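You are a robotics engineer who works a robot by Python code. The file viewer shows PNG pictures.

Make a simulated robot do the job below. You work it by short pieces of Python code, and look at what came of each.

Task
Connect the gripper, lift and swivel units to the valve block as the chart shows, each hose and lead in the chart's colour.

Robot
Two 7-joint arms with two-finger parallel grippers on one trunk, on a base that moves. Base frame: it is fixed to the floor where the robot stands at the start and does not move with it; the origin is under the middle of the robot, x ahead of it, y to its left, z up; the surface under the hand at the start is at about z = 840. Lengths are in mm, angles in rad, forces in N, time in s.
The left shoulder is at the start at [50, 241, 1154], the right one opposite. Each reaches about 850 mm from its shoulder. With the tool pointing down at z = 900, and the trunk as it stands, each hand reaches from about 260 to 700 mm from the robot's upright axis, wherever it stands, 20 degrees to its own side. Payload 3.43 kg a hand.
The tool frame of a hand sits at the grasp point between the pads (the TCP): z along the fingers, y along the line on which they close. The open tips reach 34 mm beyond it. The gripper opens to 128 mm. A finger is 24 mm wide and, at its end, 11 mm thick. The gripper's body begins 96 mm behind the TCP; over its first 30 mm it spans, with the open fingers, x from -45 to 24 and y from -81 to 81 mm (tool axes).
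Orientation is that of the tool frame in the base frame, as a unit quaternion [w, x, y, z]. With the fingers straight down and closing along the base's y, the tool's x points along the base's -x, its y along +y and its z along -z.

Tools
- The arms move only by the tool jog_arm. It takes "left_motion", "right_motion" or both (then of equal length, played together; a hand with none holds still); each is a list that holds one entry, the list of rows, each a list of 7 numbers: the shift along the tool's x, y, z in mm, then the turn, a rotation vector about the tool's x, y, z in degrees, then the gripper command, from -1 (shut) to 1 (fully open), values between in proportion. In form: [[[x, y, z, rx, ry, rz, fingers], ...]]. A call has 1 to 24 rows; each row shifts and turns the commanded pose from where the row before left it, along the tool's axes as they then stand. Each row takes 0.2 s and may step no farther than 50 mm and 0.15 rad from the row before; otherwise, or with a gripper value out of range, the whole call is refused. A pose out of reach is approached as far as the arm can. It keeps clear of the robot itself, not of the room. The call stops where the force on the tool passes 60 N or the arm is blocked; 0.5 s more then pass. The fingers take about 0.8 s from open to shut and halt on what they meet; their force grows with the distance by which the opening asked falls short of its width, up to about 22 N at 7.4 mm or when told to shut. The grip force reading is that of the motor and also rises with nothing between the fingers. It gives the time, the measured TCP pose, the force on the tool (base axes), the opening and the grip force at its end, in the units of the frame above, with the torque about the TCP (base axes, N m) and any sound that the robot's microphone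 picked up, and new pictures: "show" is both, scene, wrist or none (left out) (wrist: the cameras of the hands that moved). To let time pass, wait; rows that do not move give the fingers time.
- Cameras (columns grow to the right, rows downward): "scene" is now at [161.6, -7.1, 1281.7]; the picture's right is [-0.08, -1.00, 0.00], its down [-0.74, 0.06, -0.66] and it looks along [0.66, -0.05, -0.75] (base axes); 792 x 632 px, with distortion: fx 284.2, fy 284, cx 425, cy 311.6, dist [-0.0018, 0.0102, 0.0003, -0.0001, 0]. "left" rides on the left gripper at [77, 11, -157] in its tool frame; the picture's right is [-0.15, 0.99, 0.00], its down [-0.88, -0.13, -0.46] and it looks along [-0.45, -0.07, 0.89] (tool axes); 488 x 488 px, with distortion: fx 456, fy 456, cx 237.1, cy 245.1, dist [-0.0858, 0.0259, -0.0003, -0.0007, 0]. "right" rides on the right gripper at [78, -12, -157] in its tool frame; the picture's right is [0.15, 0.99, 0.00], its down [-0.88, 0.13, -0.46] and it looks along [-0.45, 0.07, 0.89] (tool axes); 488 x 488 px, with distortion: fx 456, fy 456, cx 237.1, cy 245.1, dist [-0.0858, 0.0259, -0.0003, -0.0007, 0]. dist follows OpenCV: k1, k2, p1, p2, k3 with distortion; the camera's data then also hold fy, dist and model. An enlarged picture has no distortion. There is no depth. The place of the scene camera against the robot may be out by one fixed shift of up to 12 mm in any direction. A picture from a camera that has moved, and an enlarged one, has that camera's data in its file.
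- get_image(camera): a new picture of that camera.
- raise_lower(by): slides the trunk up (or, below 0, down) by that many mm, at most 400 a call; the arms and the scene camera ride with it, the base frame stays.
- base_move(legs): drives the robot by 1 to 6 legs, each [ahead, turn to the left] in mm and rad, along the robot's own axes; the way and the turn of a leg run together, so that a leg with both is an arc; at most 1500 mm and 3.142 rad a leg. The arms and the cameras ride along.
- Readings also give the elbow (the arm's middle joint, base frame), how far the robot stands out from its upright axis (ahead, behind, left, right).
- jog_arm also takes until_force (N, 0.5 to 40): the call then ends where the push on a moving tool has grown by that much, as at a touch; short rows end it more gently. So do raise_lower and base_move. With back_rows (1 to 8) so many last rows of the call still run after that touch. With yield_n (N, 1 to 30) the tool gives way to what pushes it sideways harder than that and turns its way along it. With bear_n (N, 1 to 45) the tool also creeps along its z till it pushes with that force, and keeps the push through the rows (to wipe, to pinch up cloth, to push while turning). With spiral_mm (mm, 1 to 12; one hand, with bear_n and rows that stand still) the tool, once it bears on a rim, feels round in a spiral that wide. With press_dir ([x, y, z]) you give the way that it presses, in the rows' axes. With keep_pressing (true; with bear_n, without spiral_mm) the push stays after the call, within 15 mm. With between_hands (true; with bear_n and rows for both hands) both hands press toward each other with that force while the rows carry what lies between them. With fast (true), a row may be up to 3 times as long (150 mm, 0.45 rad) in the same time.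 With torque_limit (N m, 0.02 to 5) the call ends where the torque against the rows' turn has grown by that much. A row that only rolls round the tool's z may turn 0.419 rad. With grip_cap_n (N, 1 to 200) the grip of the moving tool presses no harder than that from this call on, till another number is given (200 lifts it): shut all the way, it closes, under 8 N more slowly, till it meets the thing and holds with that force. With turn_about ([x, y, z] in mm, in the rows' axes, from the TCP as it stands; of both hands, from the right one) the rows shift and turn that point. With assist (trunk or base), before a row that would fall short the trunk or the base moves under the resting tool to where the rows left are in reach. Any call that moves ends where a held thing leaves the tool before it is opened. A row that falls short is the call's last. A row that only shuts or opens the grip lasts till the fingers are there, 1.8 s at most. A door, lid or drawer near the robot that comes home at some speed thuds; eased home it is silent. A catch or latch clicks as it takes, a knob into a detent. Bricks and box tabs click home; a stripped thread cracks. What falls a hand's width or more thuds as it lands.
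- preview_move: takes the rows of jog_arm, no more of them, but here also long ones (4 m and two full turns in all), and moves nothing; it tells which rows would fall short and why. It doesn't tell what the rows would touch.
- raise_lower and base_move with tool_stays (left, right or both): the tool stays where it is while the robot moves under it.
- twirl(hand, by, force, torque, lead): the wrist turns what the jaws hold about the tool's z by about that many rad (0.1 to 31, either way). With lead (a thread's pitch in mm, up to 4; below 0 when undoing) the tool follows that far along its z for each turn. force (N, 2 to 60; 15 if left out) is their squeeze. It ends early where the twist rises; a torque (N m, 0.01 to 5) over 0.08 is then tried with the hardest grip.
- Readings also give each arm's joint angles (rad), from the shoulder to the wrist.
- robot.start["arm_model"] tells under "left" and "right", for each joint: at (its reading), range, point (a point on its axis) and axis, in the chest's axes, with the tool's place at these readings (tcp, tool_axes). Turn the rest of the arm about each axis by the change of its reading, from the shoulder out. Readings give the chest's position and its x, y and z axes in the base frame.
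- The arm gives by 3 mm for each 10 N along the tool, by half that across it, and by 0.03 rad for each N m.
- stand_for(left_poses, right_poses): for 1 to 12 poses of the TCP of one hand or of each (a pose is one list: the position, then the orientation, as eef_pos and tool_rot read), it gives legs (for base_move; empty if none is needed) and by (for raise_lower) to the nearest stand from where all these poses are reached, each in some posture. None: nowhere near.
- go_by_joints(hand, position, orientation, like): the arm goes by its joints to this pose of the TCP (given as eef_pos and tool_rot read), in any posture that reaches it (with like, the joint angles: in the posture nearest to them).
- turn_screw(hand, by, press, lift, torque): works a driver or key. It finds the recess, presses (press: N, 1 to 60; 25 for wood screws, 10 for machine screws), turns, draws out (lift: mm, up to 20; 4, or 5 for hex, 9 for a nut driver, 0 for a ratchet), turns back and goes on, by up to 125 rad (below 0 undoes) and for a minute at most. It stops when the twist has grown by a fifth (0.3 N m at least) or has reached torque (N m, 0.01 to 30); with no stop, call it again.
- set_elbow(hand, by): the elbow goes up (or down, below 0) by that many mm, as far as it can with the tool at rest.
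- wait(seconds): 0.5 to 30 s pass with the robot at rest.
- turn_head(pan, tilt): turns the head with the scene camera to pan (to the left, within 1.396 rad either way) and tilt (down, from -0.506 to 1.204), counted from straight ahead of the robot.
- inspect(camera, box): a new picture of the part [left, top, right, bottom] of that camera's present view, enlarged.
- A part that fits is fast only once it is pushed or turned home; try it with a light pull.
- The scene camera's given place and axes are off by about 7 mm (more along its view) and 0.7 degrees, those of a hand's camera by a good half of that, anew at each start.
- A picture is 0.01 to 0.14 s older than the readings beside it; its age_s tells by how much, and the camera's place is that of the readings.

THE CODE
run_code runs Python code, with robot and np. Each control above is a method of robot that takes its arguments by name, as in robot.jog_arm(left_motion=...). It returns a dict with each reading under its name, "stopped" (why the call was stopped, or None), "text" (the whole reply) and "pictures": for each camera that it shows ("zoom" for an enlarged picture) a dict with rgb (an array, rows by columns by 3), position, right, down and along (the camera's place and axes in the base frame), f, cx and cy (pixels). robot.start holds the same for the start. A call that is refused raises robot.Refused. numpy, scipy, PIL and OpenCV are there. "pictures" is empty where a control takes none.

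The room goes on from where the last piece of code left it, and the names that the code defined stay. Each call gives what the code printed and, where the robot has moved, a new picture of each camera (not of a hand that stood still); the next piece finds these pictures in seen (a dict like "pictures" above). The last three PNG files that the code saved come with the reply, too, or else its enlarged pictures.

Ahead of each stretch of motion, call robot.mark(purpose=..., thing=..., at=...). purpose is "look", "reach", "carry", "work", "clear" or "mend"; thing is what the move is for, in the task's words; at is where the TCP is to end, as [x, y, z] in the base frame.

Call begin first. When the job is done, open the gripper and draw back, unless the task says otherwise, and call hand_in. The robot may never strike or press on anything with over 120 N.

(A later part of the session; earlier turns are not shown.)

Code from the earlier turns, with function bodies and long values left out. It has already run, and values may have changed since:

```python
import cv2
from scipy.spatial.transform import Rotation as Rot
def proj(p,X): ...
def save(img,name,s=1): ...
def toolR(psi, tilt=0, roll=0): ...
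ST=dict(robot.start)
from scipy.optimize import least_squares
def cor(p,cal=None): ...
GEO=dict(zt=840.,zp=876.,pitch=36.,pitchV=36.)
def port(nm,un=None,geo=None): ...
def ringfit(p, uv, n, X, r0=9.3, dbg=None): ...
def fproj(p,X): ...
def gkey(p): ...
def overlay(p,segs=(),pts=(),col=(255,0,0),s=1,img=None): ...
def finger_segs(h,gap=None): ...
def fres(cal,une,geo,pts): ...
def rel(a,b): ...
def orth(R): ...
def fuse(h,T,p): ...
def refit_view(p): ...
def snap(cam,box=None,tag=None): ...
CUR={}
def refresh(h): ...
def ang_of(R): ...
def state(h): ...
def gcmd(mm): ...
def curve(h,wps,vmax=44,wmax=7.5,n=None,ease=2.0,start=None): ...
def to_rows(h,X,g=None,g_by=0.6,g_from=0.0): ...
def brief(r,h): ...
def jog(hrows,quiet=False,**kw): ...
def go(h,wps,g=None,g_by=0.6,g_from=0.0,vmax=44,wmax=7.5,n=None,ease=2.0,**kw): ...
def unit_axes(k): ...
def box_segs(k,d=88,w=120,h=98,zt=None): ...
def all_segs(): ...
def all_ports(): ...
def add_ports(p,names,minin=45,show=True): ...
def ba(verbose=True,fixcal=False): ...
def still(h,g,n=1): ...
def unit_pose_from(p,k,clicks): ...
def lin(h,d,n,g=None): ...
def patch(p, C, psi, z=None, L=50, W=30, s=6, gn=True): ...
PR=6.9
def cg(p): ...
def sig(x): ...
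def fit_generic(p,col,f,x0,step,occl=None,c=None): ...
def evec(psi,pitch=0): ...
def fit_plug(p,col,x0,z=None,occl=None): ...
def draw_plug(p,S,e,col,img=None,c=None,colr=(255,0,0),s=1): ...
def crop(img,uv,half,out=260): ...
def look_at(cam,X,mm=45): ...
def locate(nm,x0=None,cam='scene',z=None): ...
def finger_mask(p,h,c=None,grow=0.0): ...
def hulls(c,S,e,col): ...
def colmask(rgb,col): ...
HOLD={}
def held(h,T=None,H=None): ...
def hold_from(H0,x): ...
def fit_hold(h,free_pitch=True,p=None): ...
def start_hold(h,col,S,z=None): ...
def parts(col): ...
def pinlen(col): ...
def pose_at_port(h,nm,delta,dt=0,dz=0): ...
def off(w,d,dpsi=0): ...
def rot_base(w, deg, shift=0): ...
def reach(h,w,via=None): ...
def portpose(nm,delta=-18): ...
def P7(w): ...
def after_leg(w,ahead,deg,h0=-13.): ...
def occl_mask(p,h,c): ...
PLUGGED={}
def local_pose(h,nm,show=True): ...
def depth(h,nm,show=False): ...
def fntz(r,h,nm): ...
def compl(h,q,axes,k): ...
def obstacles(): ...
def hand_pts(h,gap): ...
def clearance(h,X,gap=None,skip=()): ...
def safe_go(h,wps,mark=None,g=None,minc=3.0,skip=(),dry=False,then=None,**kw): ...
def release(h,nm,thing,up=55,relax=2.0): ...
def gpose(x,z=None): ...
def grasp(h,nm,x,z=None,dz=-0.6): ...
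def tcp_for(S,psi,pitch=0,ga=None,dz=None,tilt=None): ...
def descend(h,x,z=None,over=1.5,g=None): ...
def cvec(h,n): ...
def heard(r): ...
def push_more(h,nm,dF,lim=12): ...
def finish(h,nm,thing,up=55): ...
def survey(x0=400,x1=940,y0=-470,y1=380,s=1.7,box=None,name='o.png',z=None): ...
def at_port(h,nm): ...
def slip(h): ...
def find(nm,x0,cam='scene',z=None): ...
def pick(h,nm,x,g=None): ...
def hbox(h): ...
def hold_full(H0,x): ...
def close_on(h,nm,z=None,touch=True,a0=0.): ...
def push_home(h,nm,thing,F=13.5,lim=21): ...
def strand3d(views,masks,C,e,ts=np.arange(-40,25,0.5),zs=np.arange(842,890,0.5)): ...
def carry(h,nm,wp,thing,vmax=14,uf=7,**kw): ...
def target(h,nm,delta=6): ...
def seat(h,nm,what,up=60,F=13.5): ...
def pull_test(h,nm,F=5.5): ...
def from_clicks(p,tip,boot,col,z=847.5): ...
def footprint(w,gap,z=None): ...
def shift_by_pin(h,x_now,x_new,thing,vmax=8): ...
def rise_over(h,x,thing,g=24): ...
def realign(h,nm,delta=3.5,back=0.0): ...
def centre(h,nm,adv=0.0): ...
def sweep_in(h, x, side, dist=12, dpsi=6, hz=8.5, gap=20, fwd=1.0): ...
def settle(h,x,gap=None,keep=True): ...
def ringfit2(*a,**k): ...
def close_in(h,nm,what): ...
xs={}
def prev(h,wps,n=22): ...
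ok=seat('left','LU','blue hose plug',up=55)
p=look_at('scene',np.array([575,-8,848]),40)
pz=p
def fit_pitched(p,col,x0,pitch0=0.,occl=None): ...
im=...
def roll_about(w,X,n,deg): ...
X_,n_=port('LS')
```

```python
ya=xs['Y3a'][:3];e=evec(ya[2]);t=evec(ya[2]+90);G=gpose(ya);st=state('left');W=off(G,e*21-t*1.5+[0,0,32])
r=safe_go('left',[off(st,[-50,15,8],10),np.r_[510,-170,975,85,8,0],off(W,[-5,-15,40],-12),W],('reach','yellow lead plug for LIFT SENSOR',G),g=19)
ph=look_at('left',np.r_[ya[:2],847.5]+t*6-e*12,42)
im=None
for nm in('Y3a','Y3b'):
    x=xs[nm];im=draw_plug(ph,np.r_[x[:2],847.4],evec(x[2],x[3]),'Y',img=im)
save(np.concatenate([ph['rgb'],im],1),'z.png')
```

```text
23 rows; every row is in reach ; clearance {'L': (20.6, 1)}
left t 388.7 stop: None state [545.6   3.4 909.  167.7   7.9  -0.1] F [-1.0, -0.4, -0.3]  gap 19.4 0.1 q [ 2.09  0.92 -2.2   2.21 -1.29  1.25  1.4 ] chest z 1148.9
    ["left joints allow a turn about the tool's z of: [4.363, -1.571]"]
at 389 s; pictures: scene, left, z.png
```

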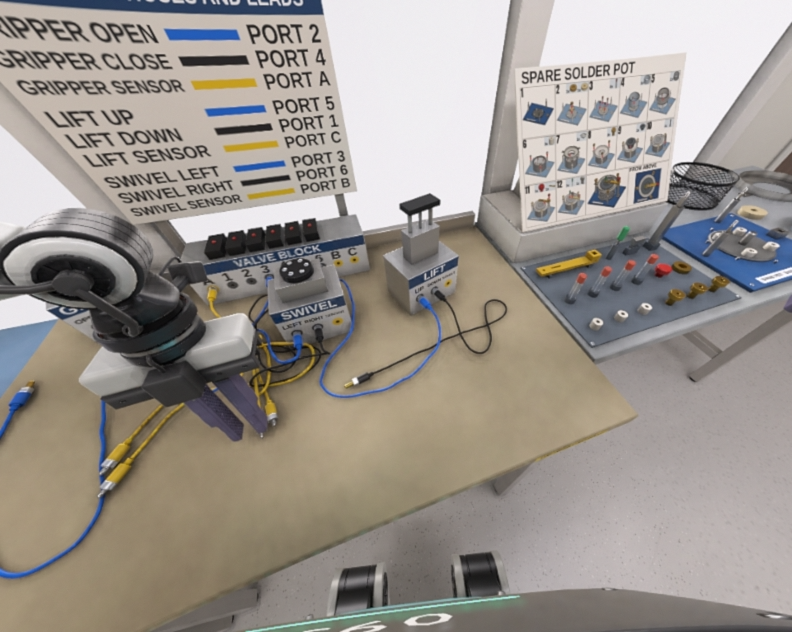

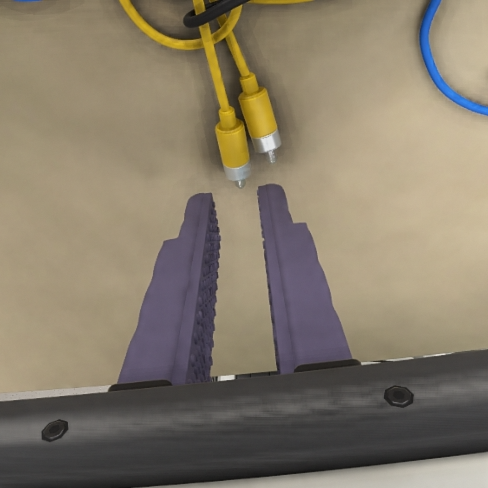

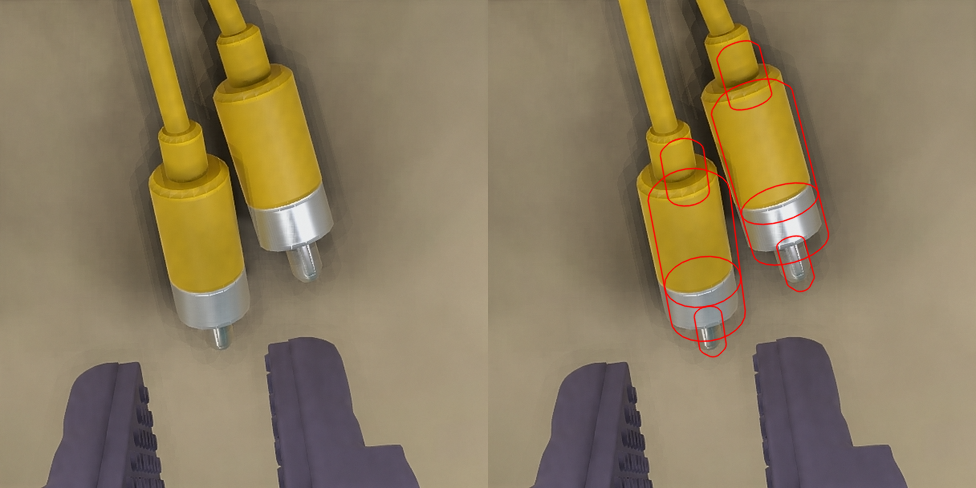

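```python
def plugmask(p,S,e,col='Y',grow=1):
    c=cg(p);M=np.zeros(p['rgb'].shape[:2],np.uint8)
    for _,l,hh in hulls(c,S,e,col): cv2.fillConvexPoly(M,np.round(hh).astype(np.int32),1)
    return cv2.dilate(M,np.ones((2*grow+1,2*grow+1),np.uint8))>0
A=xs['Y3a']+[2,0.6,0,0];B=xs['Y3b']+[2,0.6,0,2]
Sb,eb=np.r_[B[:2],847.4],evec(B[2],B[3])
for _ in range(2):
    A,s,(Sa,ea)=fit_pitched(ph,'Y',A,A[3],plugmask(ph,Sb,eb));B,s2,(Sb,eb)=fit_pitched(ph,'Y',B,B[3],plugmask(ph,Sa,ea));print(A.round(1),B.round(1))
im=draw_plug(ph,Sa,ea,'Y');im=draw_plug(ph,Sb,eb,'Y',img=im)
e=evec(A[2]);t=evec(A[2]+90)
print([(round(float((Sb+eb*a-Sa)@e),1),round(float((Sb+eb*a-Sa)@t),1)) for a in(9,0,-27,-35)])
G=gpose(A[:3]);im2=overlay(ph,footprint(off(G,e*22-t*1.6),19.4,z=851))
save(np.concatenate([im,im2],1),'z.png')
```

```text
[546.3   1.8 168.9  -2.1] [556.  -16.9 177.4   6.7]
[546.4   1.7 169.3   5.8] [556.5 -16.9 177.2  13.3]
[(-4.8, 17.6), (-13.4, 16.4), (-39.5, 12.7), (-47.2, 11.7)]
at 389 s; pictures: z.png
```

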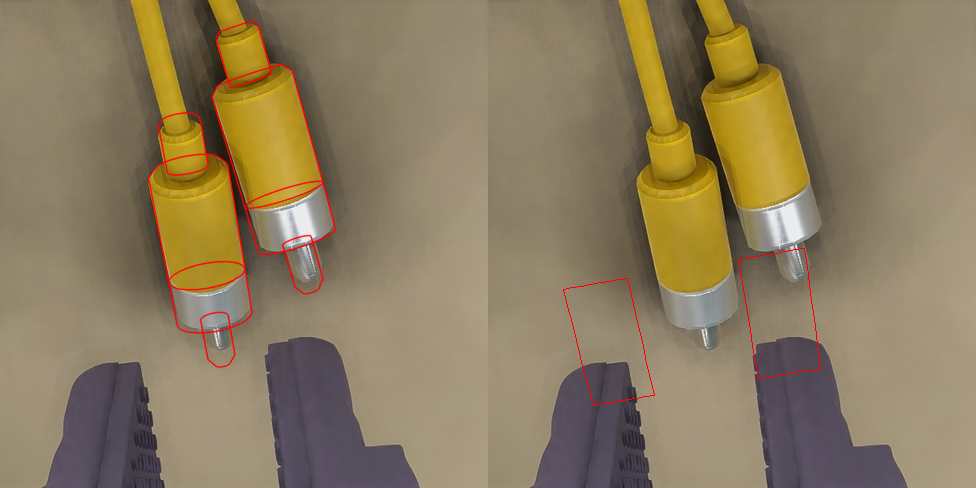

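```python
ya=np.array([546.6,1.7,169.0]);piv=np.r_[ya[:2],0]-evec(ya[2])*100
def xr(a): return np.r_[(piv+evec(ya[2]+a)*100)[:2],ya[2]+a]
def wp_(a,f,z,c=-1.7):
    x=xr(a);return off(gpose(x),evec(x[2])*f+evec(x[2]+90)*c+[0,0,z])
X=np.array([wp_(0,22,24),wp_(0,22,15),wp_(0,22,10.5),wp_(-2,21.5,9.5),wp_(-5,19,9),wp_(-8,14,8.5),wp_(-10,8,8),wp_(-11,3,7.5),wp_(-11.5,0.5,7.5,-1.0)])
robot.mark(purpose='reach',thing='yellow lead plug for LIFT SENSOR',at=[float(v) for v in gpose(xr(-11.5))[:3]])
r=jog({'left':to_rows('left',X,19,0.2)},show='none',until_force=6)
x1=xr(-11.5);print(x1.round(1),(state('left')-gpose(x1)).round(1))
ph=look_at('left',np.r_[x1[:2],850]-evec(x1[2])*14,40)
save(np.concatenate([ph['rgb'],draw_plug(ph,np.r_[x1[:2],847.4],evec(x1[2],-14),'Y')],1),'z.png')
ps=look_at('scene',np.array([570,5,850]),40);save(ps['rgb'],'s.png')
```

```text
left t 391.3 stop: None state [571.9  12.5 883.2 157.3   8.1   0. ] F [-0.6, -0.7, -0.4]  gap 19.4 0.2 q [ 1.97  0.95 -2.17  2.13 -1.37  1.28  1.16] chest z 1151.9
    ["left joints allow a turn about the tool's z of: [4.189, -1.92]"]
[552.4  20.9 157.5] [-0.3 -0.2  7.3 -0.2  0.1  0. ]
at 392 s; pictures: scene, left, z.png, s.png
```

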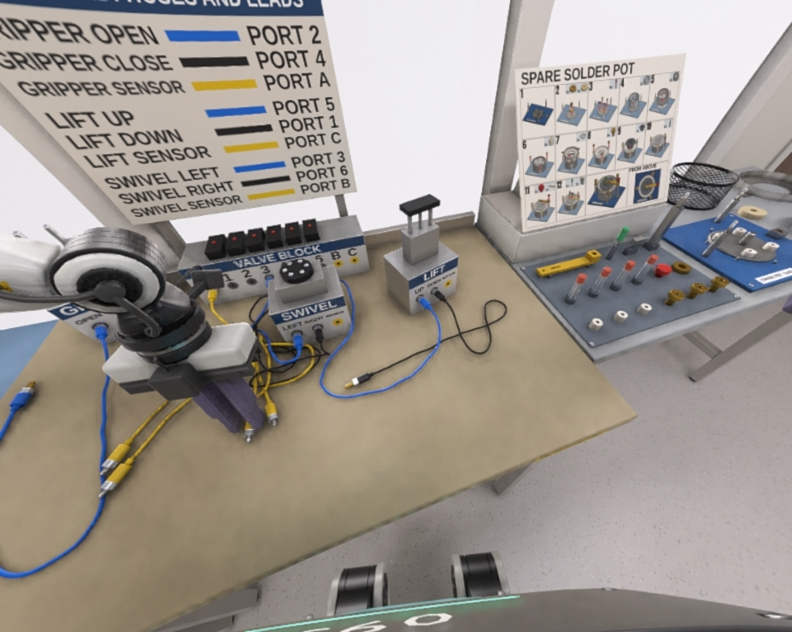

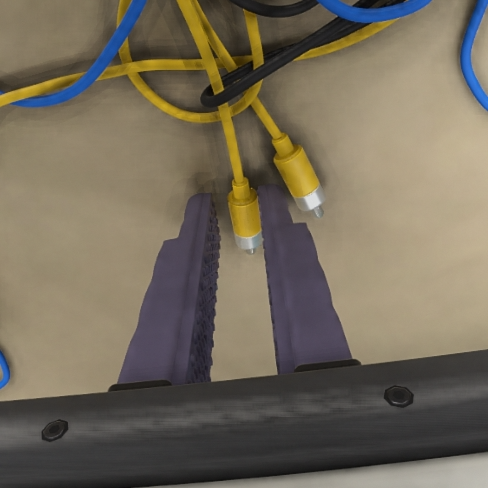

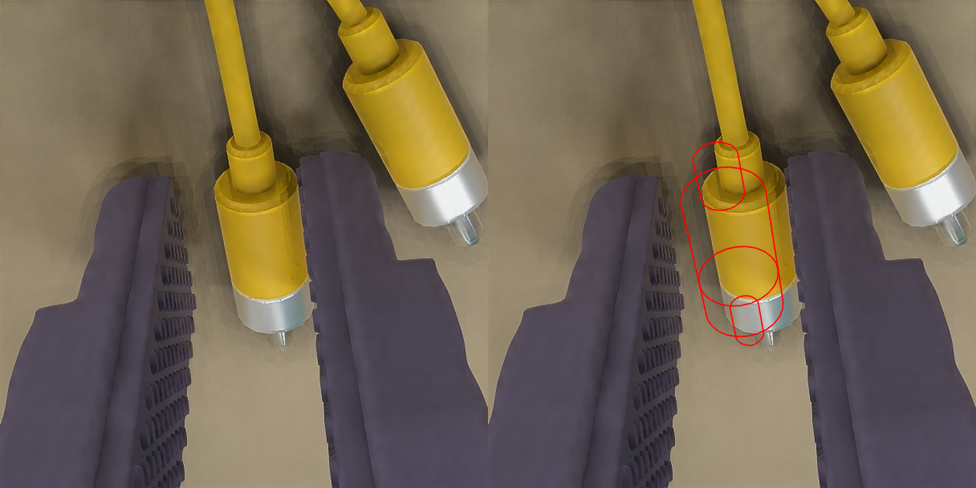

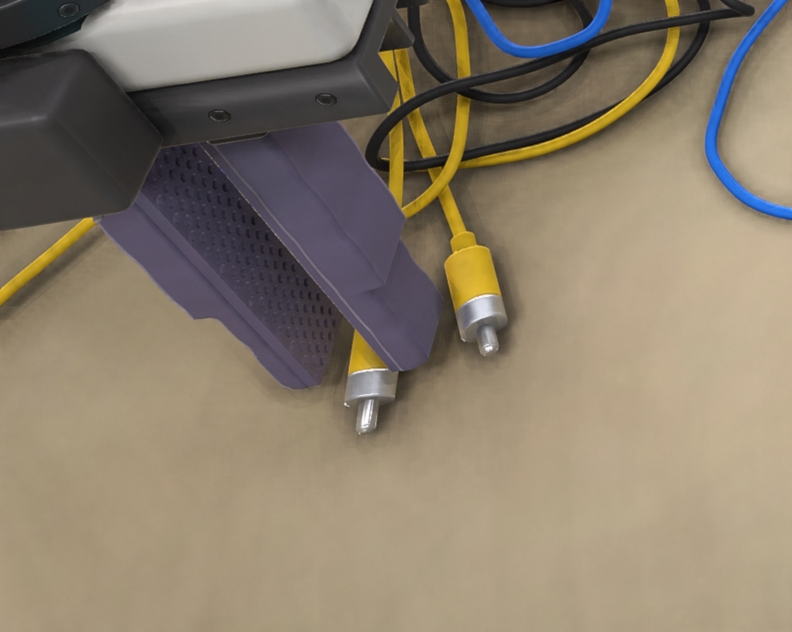

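```python
p1=look_at('left',np.r_[x1[:2],852]-evec(x1[2])*13+evec(x1[2]+90)*2,15)
save(cv2.resize(p1['rgb'],None,fx=2,fy=2,interpolation=cv2.INTER_CUBIC),'z.png')
```

```text
at 392 s; pictures: z.png
```

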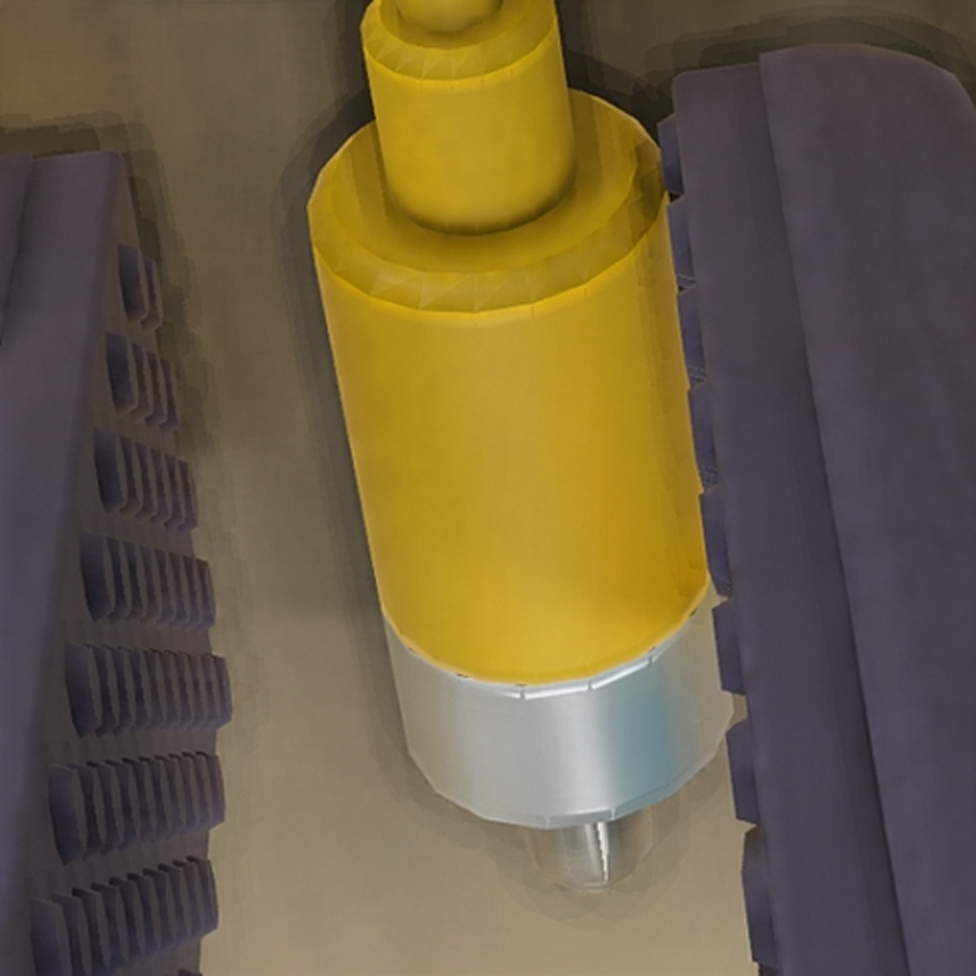

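```python
print(parts('Y'))
pB=look_at('left',np.array([569,-17.5,848.]),19);pA=look_at('left',np.r_[x1[:2],852]-evec(x1[2])*14+evec(x1[2]+90)*2,19)
def circles(p,S,e,L,img=None,s=2,c=None):
    c=c or cg(p);img=cv2.resize(p['rgb'],None,fx=s,fy=s,interpolation=cv2.INTER_CUBIC) if img is None else img
    a=np.cross(e,[0,0,1.]);a/=np.linalg.norm(a);b=np.cross(a,e);th=np.radians(np.arange(0,361,12))
    for a0,r in L:
        w=proj(c,S+e*a0+r*(np.cos(th)[:,None]*a+np.sin(th)[:,None]*b))
        for q in w: cv2.circle(img,tuple(np.round(((q+0.5)*s-0.5)*16).astype(int)),20,(255,0,0),-1,cv2.LINE_AA,4)
    return img
xB,f=fit_plug(pB,'Y',np.array([555.5,-17,177.]));print(xB)
L=[q for rs,l in parts('Y') if l!='c' for q in rs]
iB=circles(pB,np.r_[xB[:2],GEO['zt']+PR],evec(xB[2]),L)
xA,f=fit_generic(pA,'Y',lambda x:(np.r_[x[:2],GEO['zt']+PR*0.95],evec(x[2],-19)),x1+[-1,-2.5,0],[2,2,4],finger_mask(pA,'left',cor(pA),0.3));print(xA)
iA=circles(pA,np.r_[xA[:2],GEO['zt']+PR*0.95],evec(xA[2],-19),L)
save(np.concatenate([iA[:,100:850],iB[:,100:850]],1),'z.png')
```

```text
[([(-60, 2.0), (-35, 2.0)], 'c'), ([(-35.6, 2.7), (-34.8, 3.5), (-27, 3.5)], 'b'), ([(-27.8, 5.5), (-26.5, 6.8), (-8, 6.8)], 'b'), ([(-8, 6.8), (0, 6.8)], 'n'), ([(0, 2.5), (7.5, 2.5), (9, 1.4)], 'p')]
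[554.349 -17.207 177.702]
[553.045  16.658 157.369]
at 392 s; pictures: z.png
```

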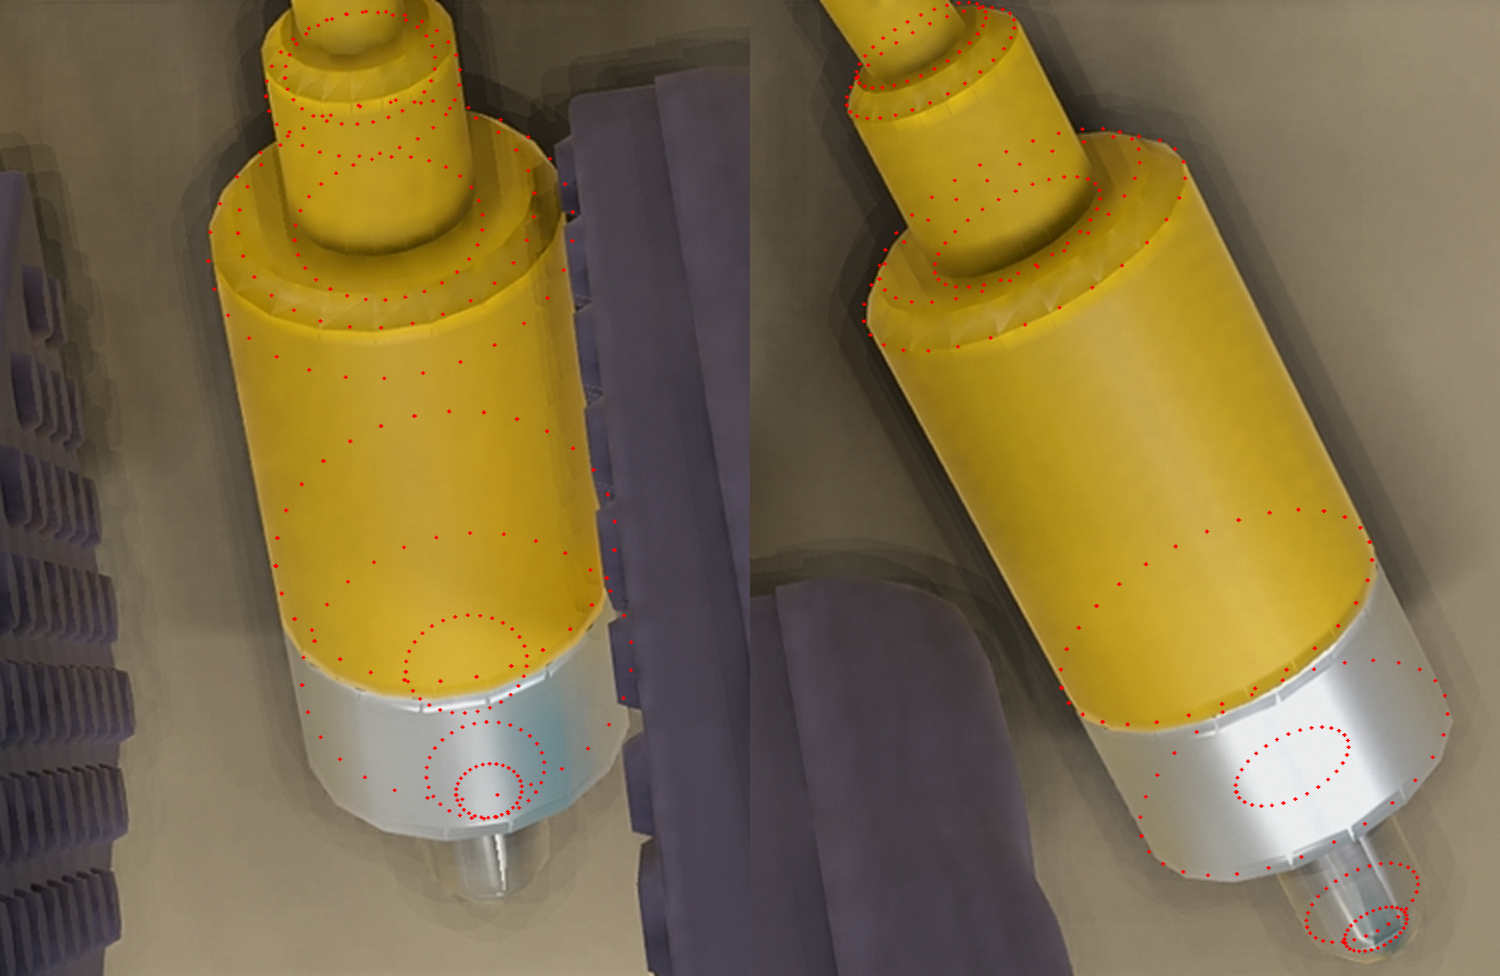

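```python
def lowv(c,S,e,a0,r):
    a=np.cross(e,[0,0,1.]);a/=np.linalg.norm(a);b=np.cross(a,e);th=np.radians(np.arange(0,360,3))
    return proj(c,S+e*a0+r*(np.cos(th)[:,None]*a+np.sin(th)[:,None]*b))[:,1].max()
LM=[(-34.8,3.5),(-27.8,5.5),(-26.5,6.8),(-7.7,6.8),(0.15,6.8)]
obs=(np.array([103,297,332,697,837.])+0.5)/2-0.5;cA=cg(pA);eh=evec(xA[2])
def mk(q): return np.r_[xA[:2]+eh[:2]*q[0],GEO['zt']+PR*np.cos(np.radians(q[1]))],evec(xA[2],q[1])
f=least_squares(lambda q:[lowv(cA,*mk(q),*l)-o for l,o in zip(LM,obs)],[0,-10]);print(f.x,f.fun)
SA,eA=mk(f.x);print(SA)
save(circles(pA,SA,eA,L),'z.png')
save(cv2.resize(draw_plug(ps,SA,eA,'Y')[260:460,270:470],None,fx=3,fy=3),'s.png')
```

```text
[  2.376 -10.158] [ 0.836 -4.386  3.114  0.868 -0.414]
[550.853  17.573 847.362]
at 392 s; pictures: z.png, s.png
```

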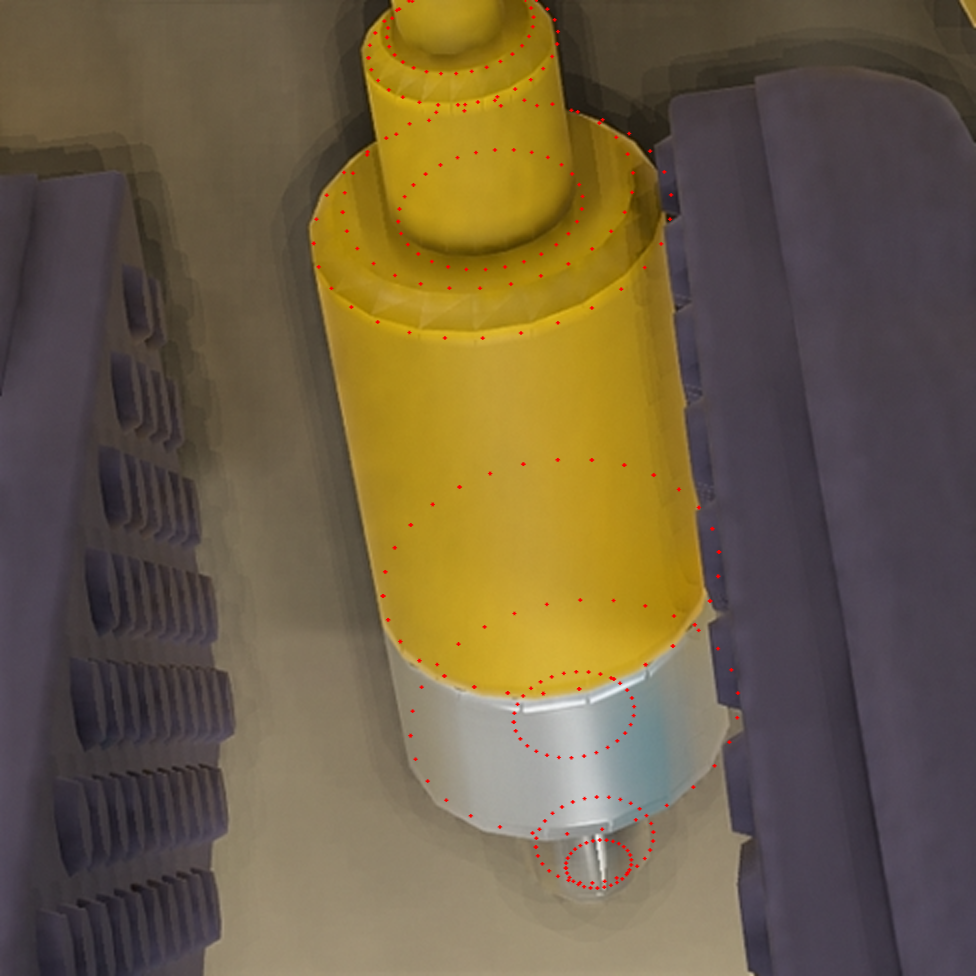

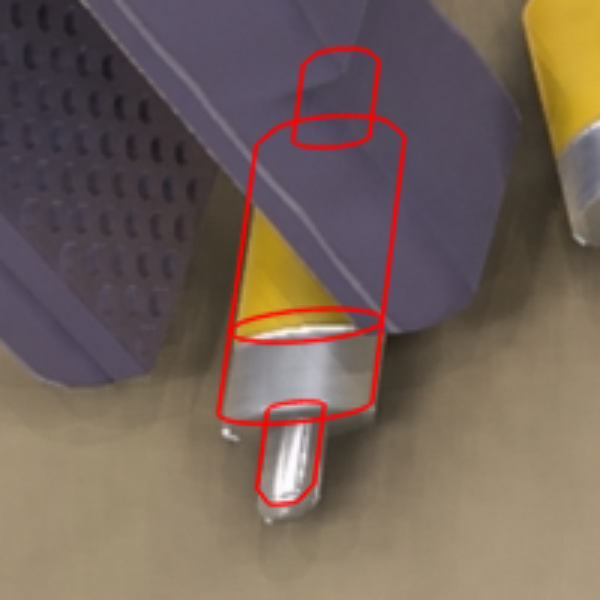

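```python
h='left';st=state(h);e=evec(st[3]);t=evec(st[3]+90)
R2=toolR(st[3],-2);tipc=np.r_[(SA-e*17.3)[:2],GEO['zt']+0.4];tipc=tipc-t*((tipc-st[:3])@t)+t*1.2
G2=np.r_[tipc-R2[:,2]*34,st[3],-2,0];print(G2.round(1))
X=np.array([(st+off(G2,[0,0,4]))/2,off(G2,[0,0,3]),off(G2,[0,0,0.5]),off(G2,[0,0,-1.6])])
r=jog({h:to_rows(h,X)+still(h,19,2)},show='none',until_force=9);print((state(h)-G2).round(1))
if r[h+'_mean force'][2]<0.8: r=jog({h:lin(h,[0,0,-1.5],1)+still(h,19,2)},show='none')
r=jog({h:still(h,0,1)},show='none')
P,R=CUR[h];zedge=min((P+R@[s*12,0,34])[2] for s in(1,-1));print('zedge',zedge)
def set_hold(h,nm,a,pitch,zedge,lat=0.):
    P,R=CUR[h];st=state(h);e=evec(st[3]);tipc=P+R[:,2]*34
    S=np.r_[(tipc+e*a)[:2],zedge+PR*np.cos(np.radians(pitch))];S0=R.T@(S-P);S0[1]=0;e0=R.T@evec(st[3],pitch);e0[1]=0
    HOLD[h]=hold_from(dict(col=nm[0],S0=S0,e0=e0/np.linalg.norm(e0),ga=S0[0]/e0[0]),[0,lat,0]);HOLD[h]['name']=nm
set_hold(h,'Y3a',17.3,-10,zedge)
pH=snap(h,hbox(h));save(circles(pH,*held(h,pH['T']),L,c=cor(pH)),'z.png');print(HOLD[h]['S'],HOLD[h]['e'])
```

```text
[566.6  13.4 874.9 157.3  -2.    0. ]
left t 393.1 stop: None state [567.5  13.2 874.6 157.4  -2.   -0.1] F [1.7, -1.4, 1.8] [0.72, -0.36, 1.78] gap 19.4 0.1 q [ 1.95  1.01 -2.16  2.3  -1.63  1.24  1.34] chest z 1152.4
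    ["left joints allow a turn about the tool's z of: [4.363, -1.571]"]
[ 0.9 -0.2 -0.4  0.1  0.  -0.1]
left t 393.8 stop: None state [567.1  13.  874.6 157.5  -2.   -0.1] F [-0.6, -0.5, 3.4] [0.45, -0.56, 2.77] gap 12.7 21.8 q [ 1.95  1.01 -2.16  2.3  -1.63  1.24  1.34] chest z 1152.4
    ["left joints allow a turn about the tool's z of: [4.363, -1.571]"]
zedge 840.1628943732671
[-17.071   0.     27.027] [-0.99  0.    0.14]
at 394 s; pictures: scene, left, z.png
```

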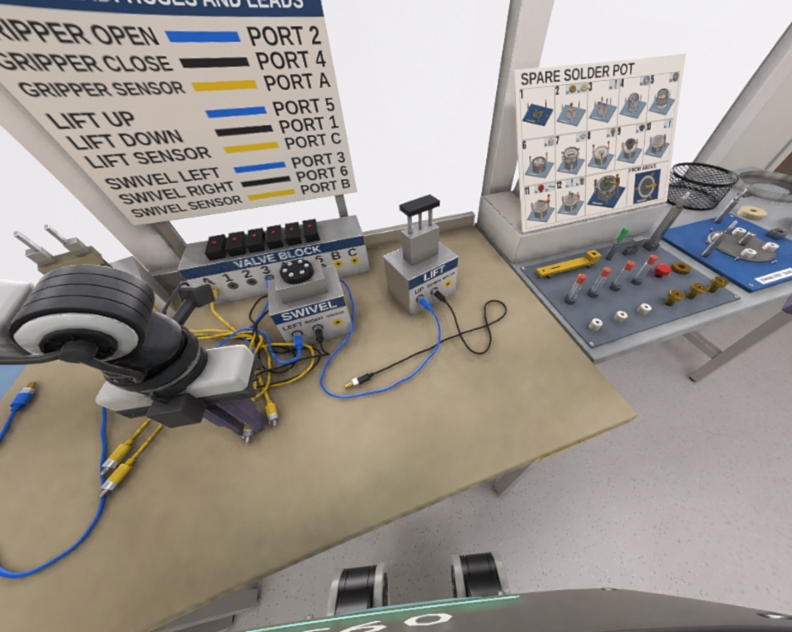

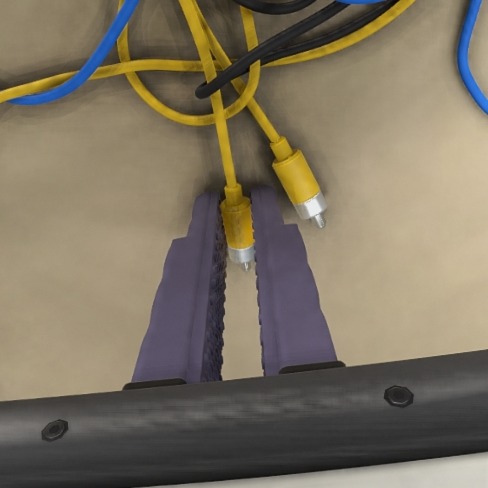

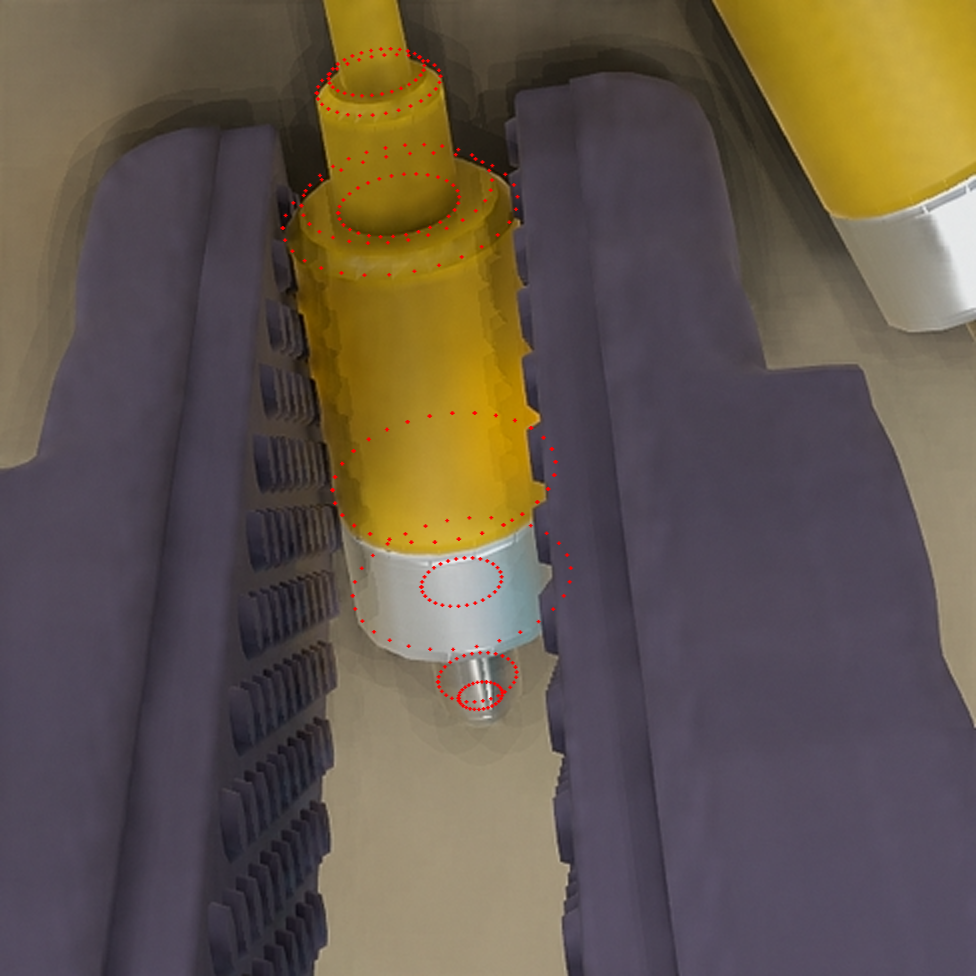

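```python
H,im,p=fit_hold(h,False);H['name']='Y3a';H['ref']=p;HOLD[h]=H;print(H['S'],H['x'])
X_,n_=port('LS');T,n,st=target(h,'LS');TL=roll_about(T,X_,n_,-14);print(TL.round(1))
wp=[off(st,[-14,4,24],0),np.r_[490,10,908,160,5,0],np.r_[460,-80,915,155,8,0],np.r_[470,-170,920,120,8,0]]
r=safe_go(h,wp,('carry','yellow lead plug to LIFT SENSOR',TL),vmax=14,until_force=6)
print(slip(h)[1]);survey()
```

```text
[-17.344  -0.06   27.065] [ 0.276 -0.06   0.   ]
[ 593.9 -394.6  904.8    2.9    8.   -14. ]
20 rows; every row is in reach ; clearance {}
left t 404.9 stop: None state [ 469.2 -170.2  919.   119.9    8.1    0.2] F [0.7, 0.4, 0.4]  gap 12.7 21.8 q [ 1.83  0.26 -1.83  1.87 -1.26  1.4   0.97] chest z 1151.9
    ["left joints allow a turn about the tool's z of: [4.014, -2.618]"]
[(-0.11, -0.11, 0.92), (0.0, 0.0, 0.82)]
at 405 s; pictures: scene, left, o.png
```

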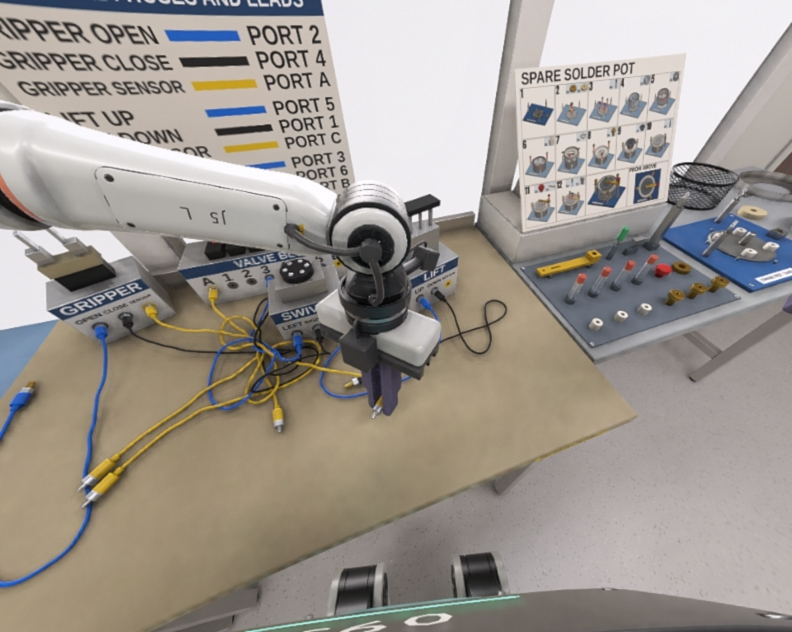

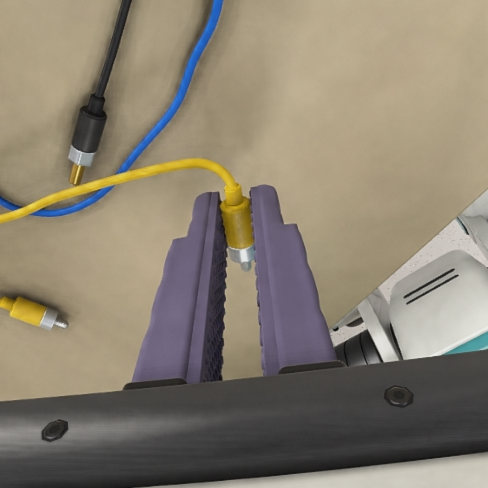

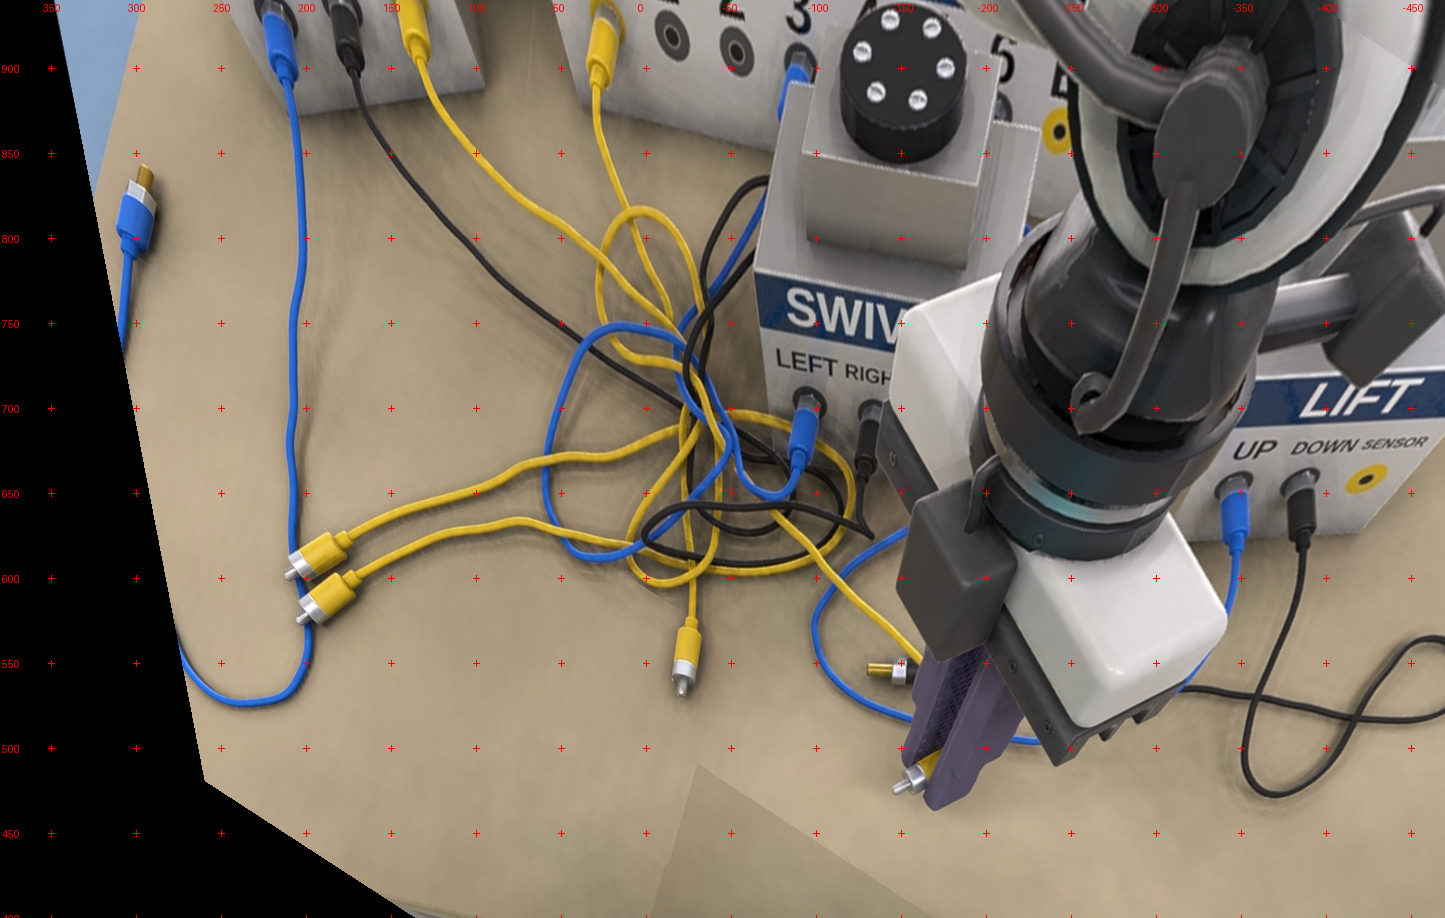

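```python
p=look_at('scene',np.array([750,-10,845]),60);save(p['rgb'],'z.png')
p=look_at('scene',np.array([650,-40,845]),60);save(p['rgb'],'z2.png')
```

```text
at 405 s; pictures: z.png, z2.png
```

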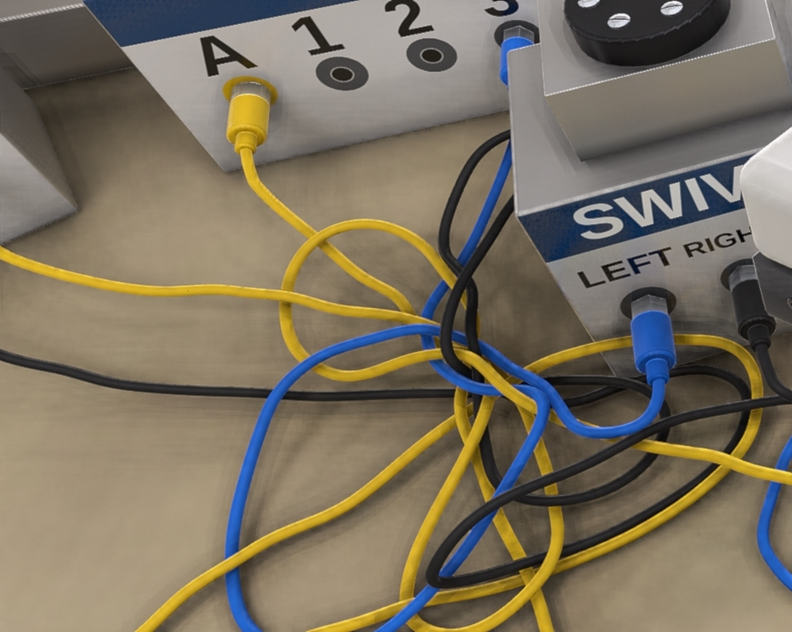

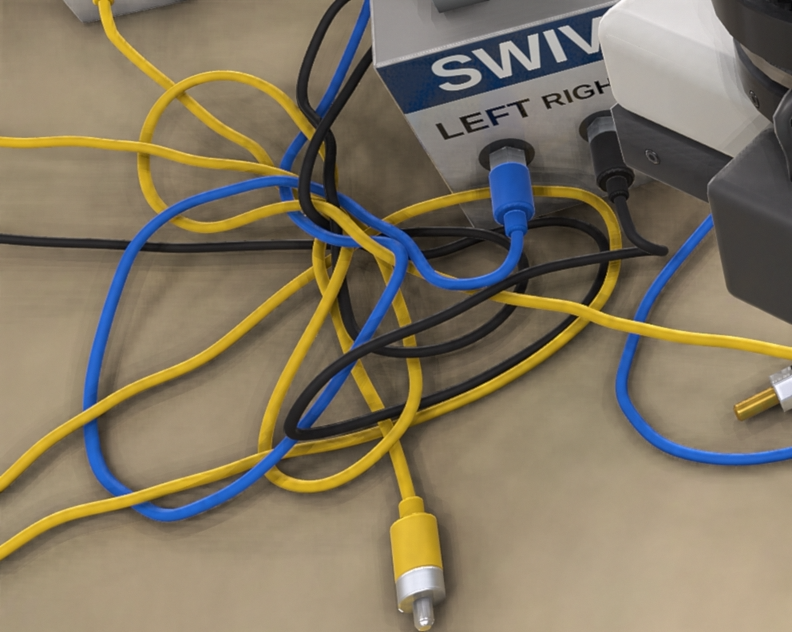

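```python
T,n,st=target(h,'LS');TL=roll_about(T,X_,n_,-14)
wp=[np.r_[475,-250,925,75,8,-3],np.r_[495,-360,922,15,8,-12],off(TL,-n*55+[0,0,5]),off(TL,-n*15),TL]
r=carry(h,'LS',wp,'yellow lead plug to LIFT SENSOR',vmax=14,uf=6)
```

```text
23 rows; every row is in reach ; clearance {'L': (6.0, 23), 'plugLD': (8.4, 23), 'Lup': (26.8, 23)}
left t 417.3 stop: None state [ 592.2 -394.5  905.7    3.1    8.1  -14. ] F [-2.6, 0.6, 1.2]  gap 12.7 21.9 q [ 1.65 -0.14 -1.77  1.01 -1.57  1.21 -1.41] chest z 1151.8
    ["left joints allow a turn about the tool's z of: [1.571, -4.363]"]
rings [('LS', [-1.06, 0.67], 41)] corr ntz [-0.12  0.86 -0.37] cost 0.5 
 tip-port (n,t,z) [-7.82  1.95  2.43] axis t,z deg [0.22 0.06]
 slip [(0.0, 0.56, 0.7), (-1.33, 0.0, 0.48)] err [-6.82  1.95  1.63]
at 418 s; pictures: scene, left, a.png
```

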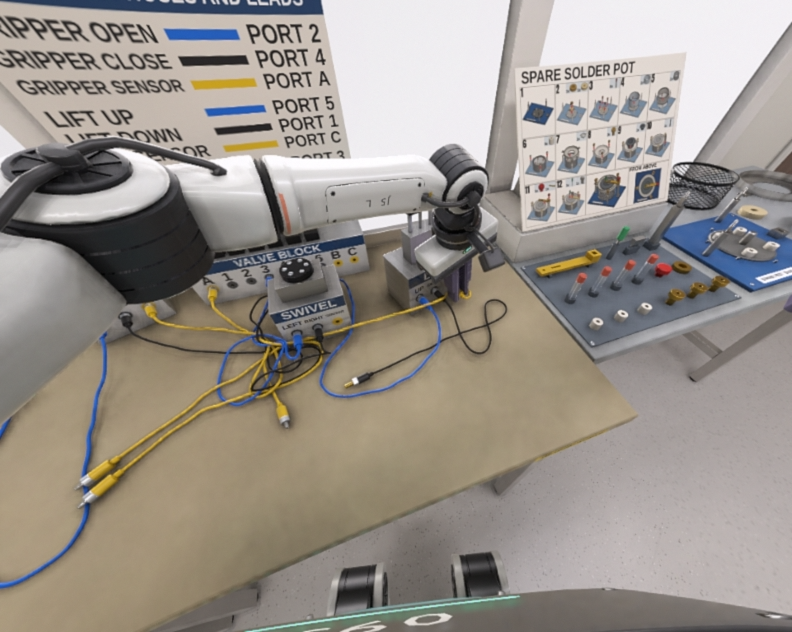

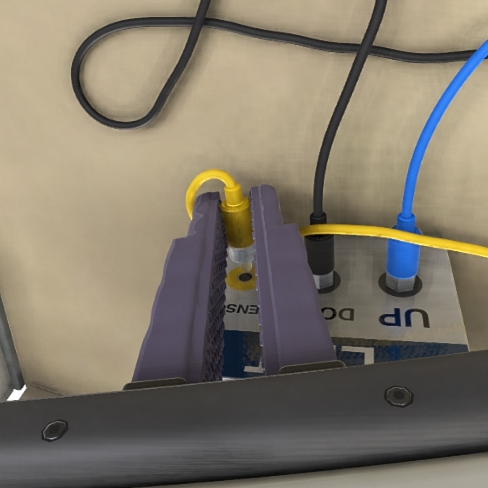

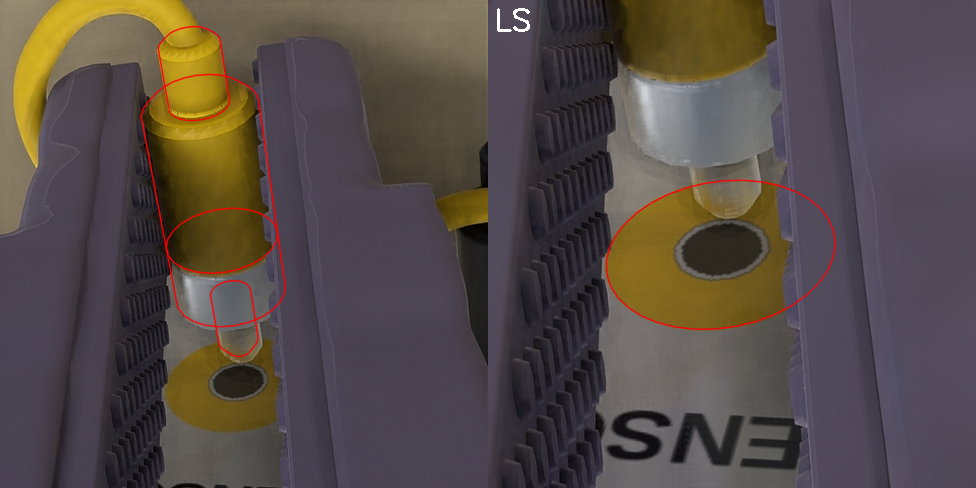

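```python
p=look_at('scene',np.array([680,-50,845]),70);save(p['rgb'],'z.png')
p=look_at('scene',np.array([600,-380,875]),50);save(p['rgb'],'z2.png')
print(ST['left_force'],[k for k in ST])
```

```text
[-2.6, 0.6, 1.2] ['stopped', 'text', 'time', 'left_eef_pos', 'left_tool_rot', 'left_force', 'left_moment', 'left_finger_gap', 'left_grasp_force', 'left_joint angles', 'left_elbow', 'right_eef_pos', 'right_tool_rot', 'right_force', 'right_moment', 'right_finger_gap', 'right_grasp_force', 'right_joint angles', 'right_elbow', 'trunk travel left (down, up)', 'robot x, y, heading', 'stands out', 'chest position', 'chest axes', 'head pan, tilt', 'pictures', 'arm_model', 'left_mean force', 'right_mean force', "left joints allow a turn about the tool's z of", 'stopped in row 4 (left hand)', "right joints allow a turn about the tool's z of", 'heard', 'stopped in row 6 (left hand)', 'stopped in row 8 (left hand)', 'stopped in row 5 (left hand)', 'stopped in row 10 (left hand)']
at 421 s; pictures: z.png, z2.png
```

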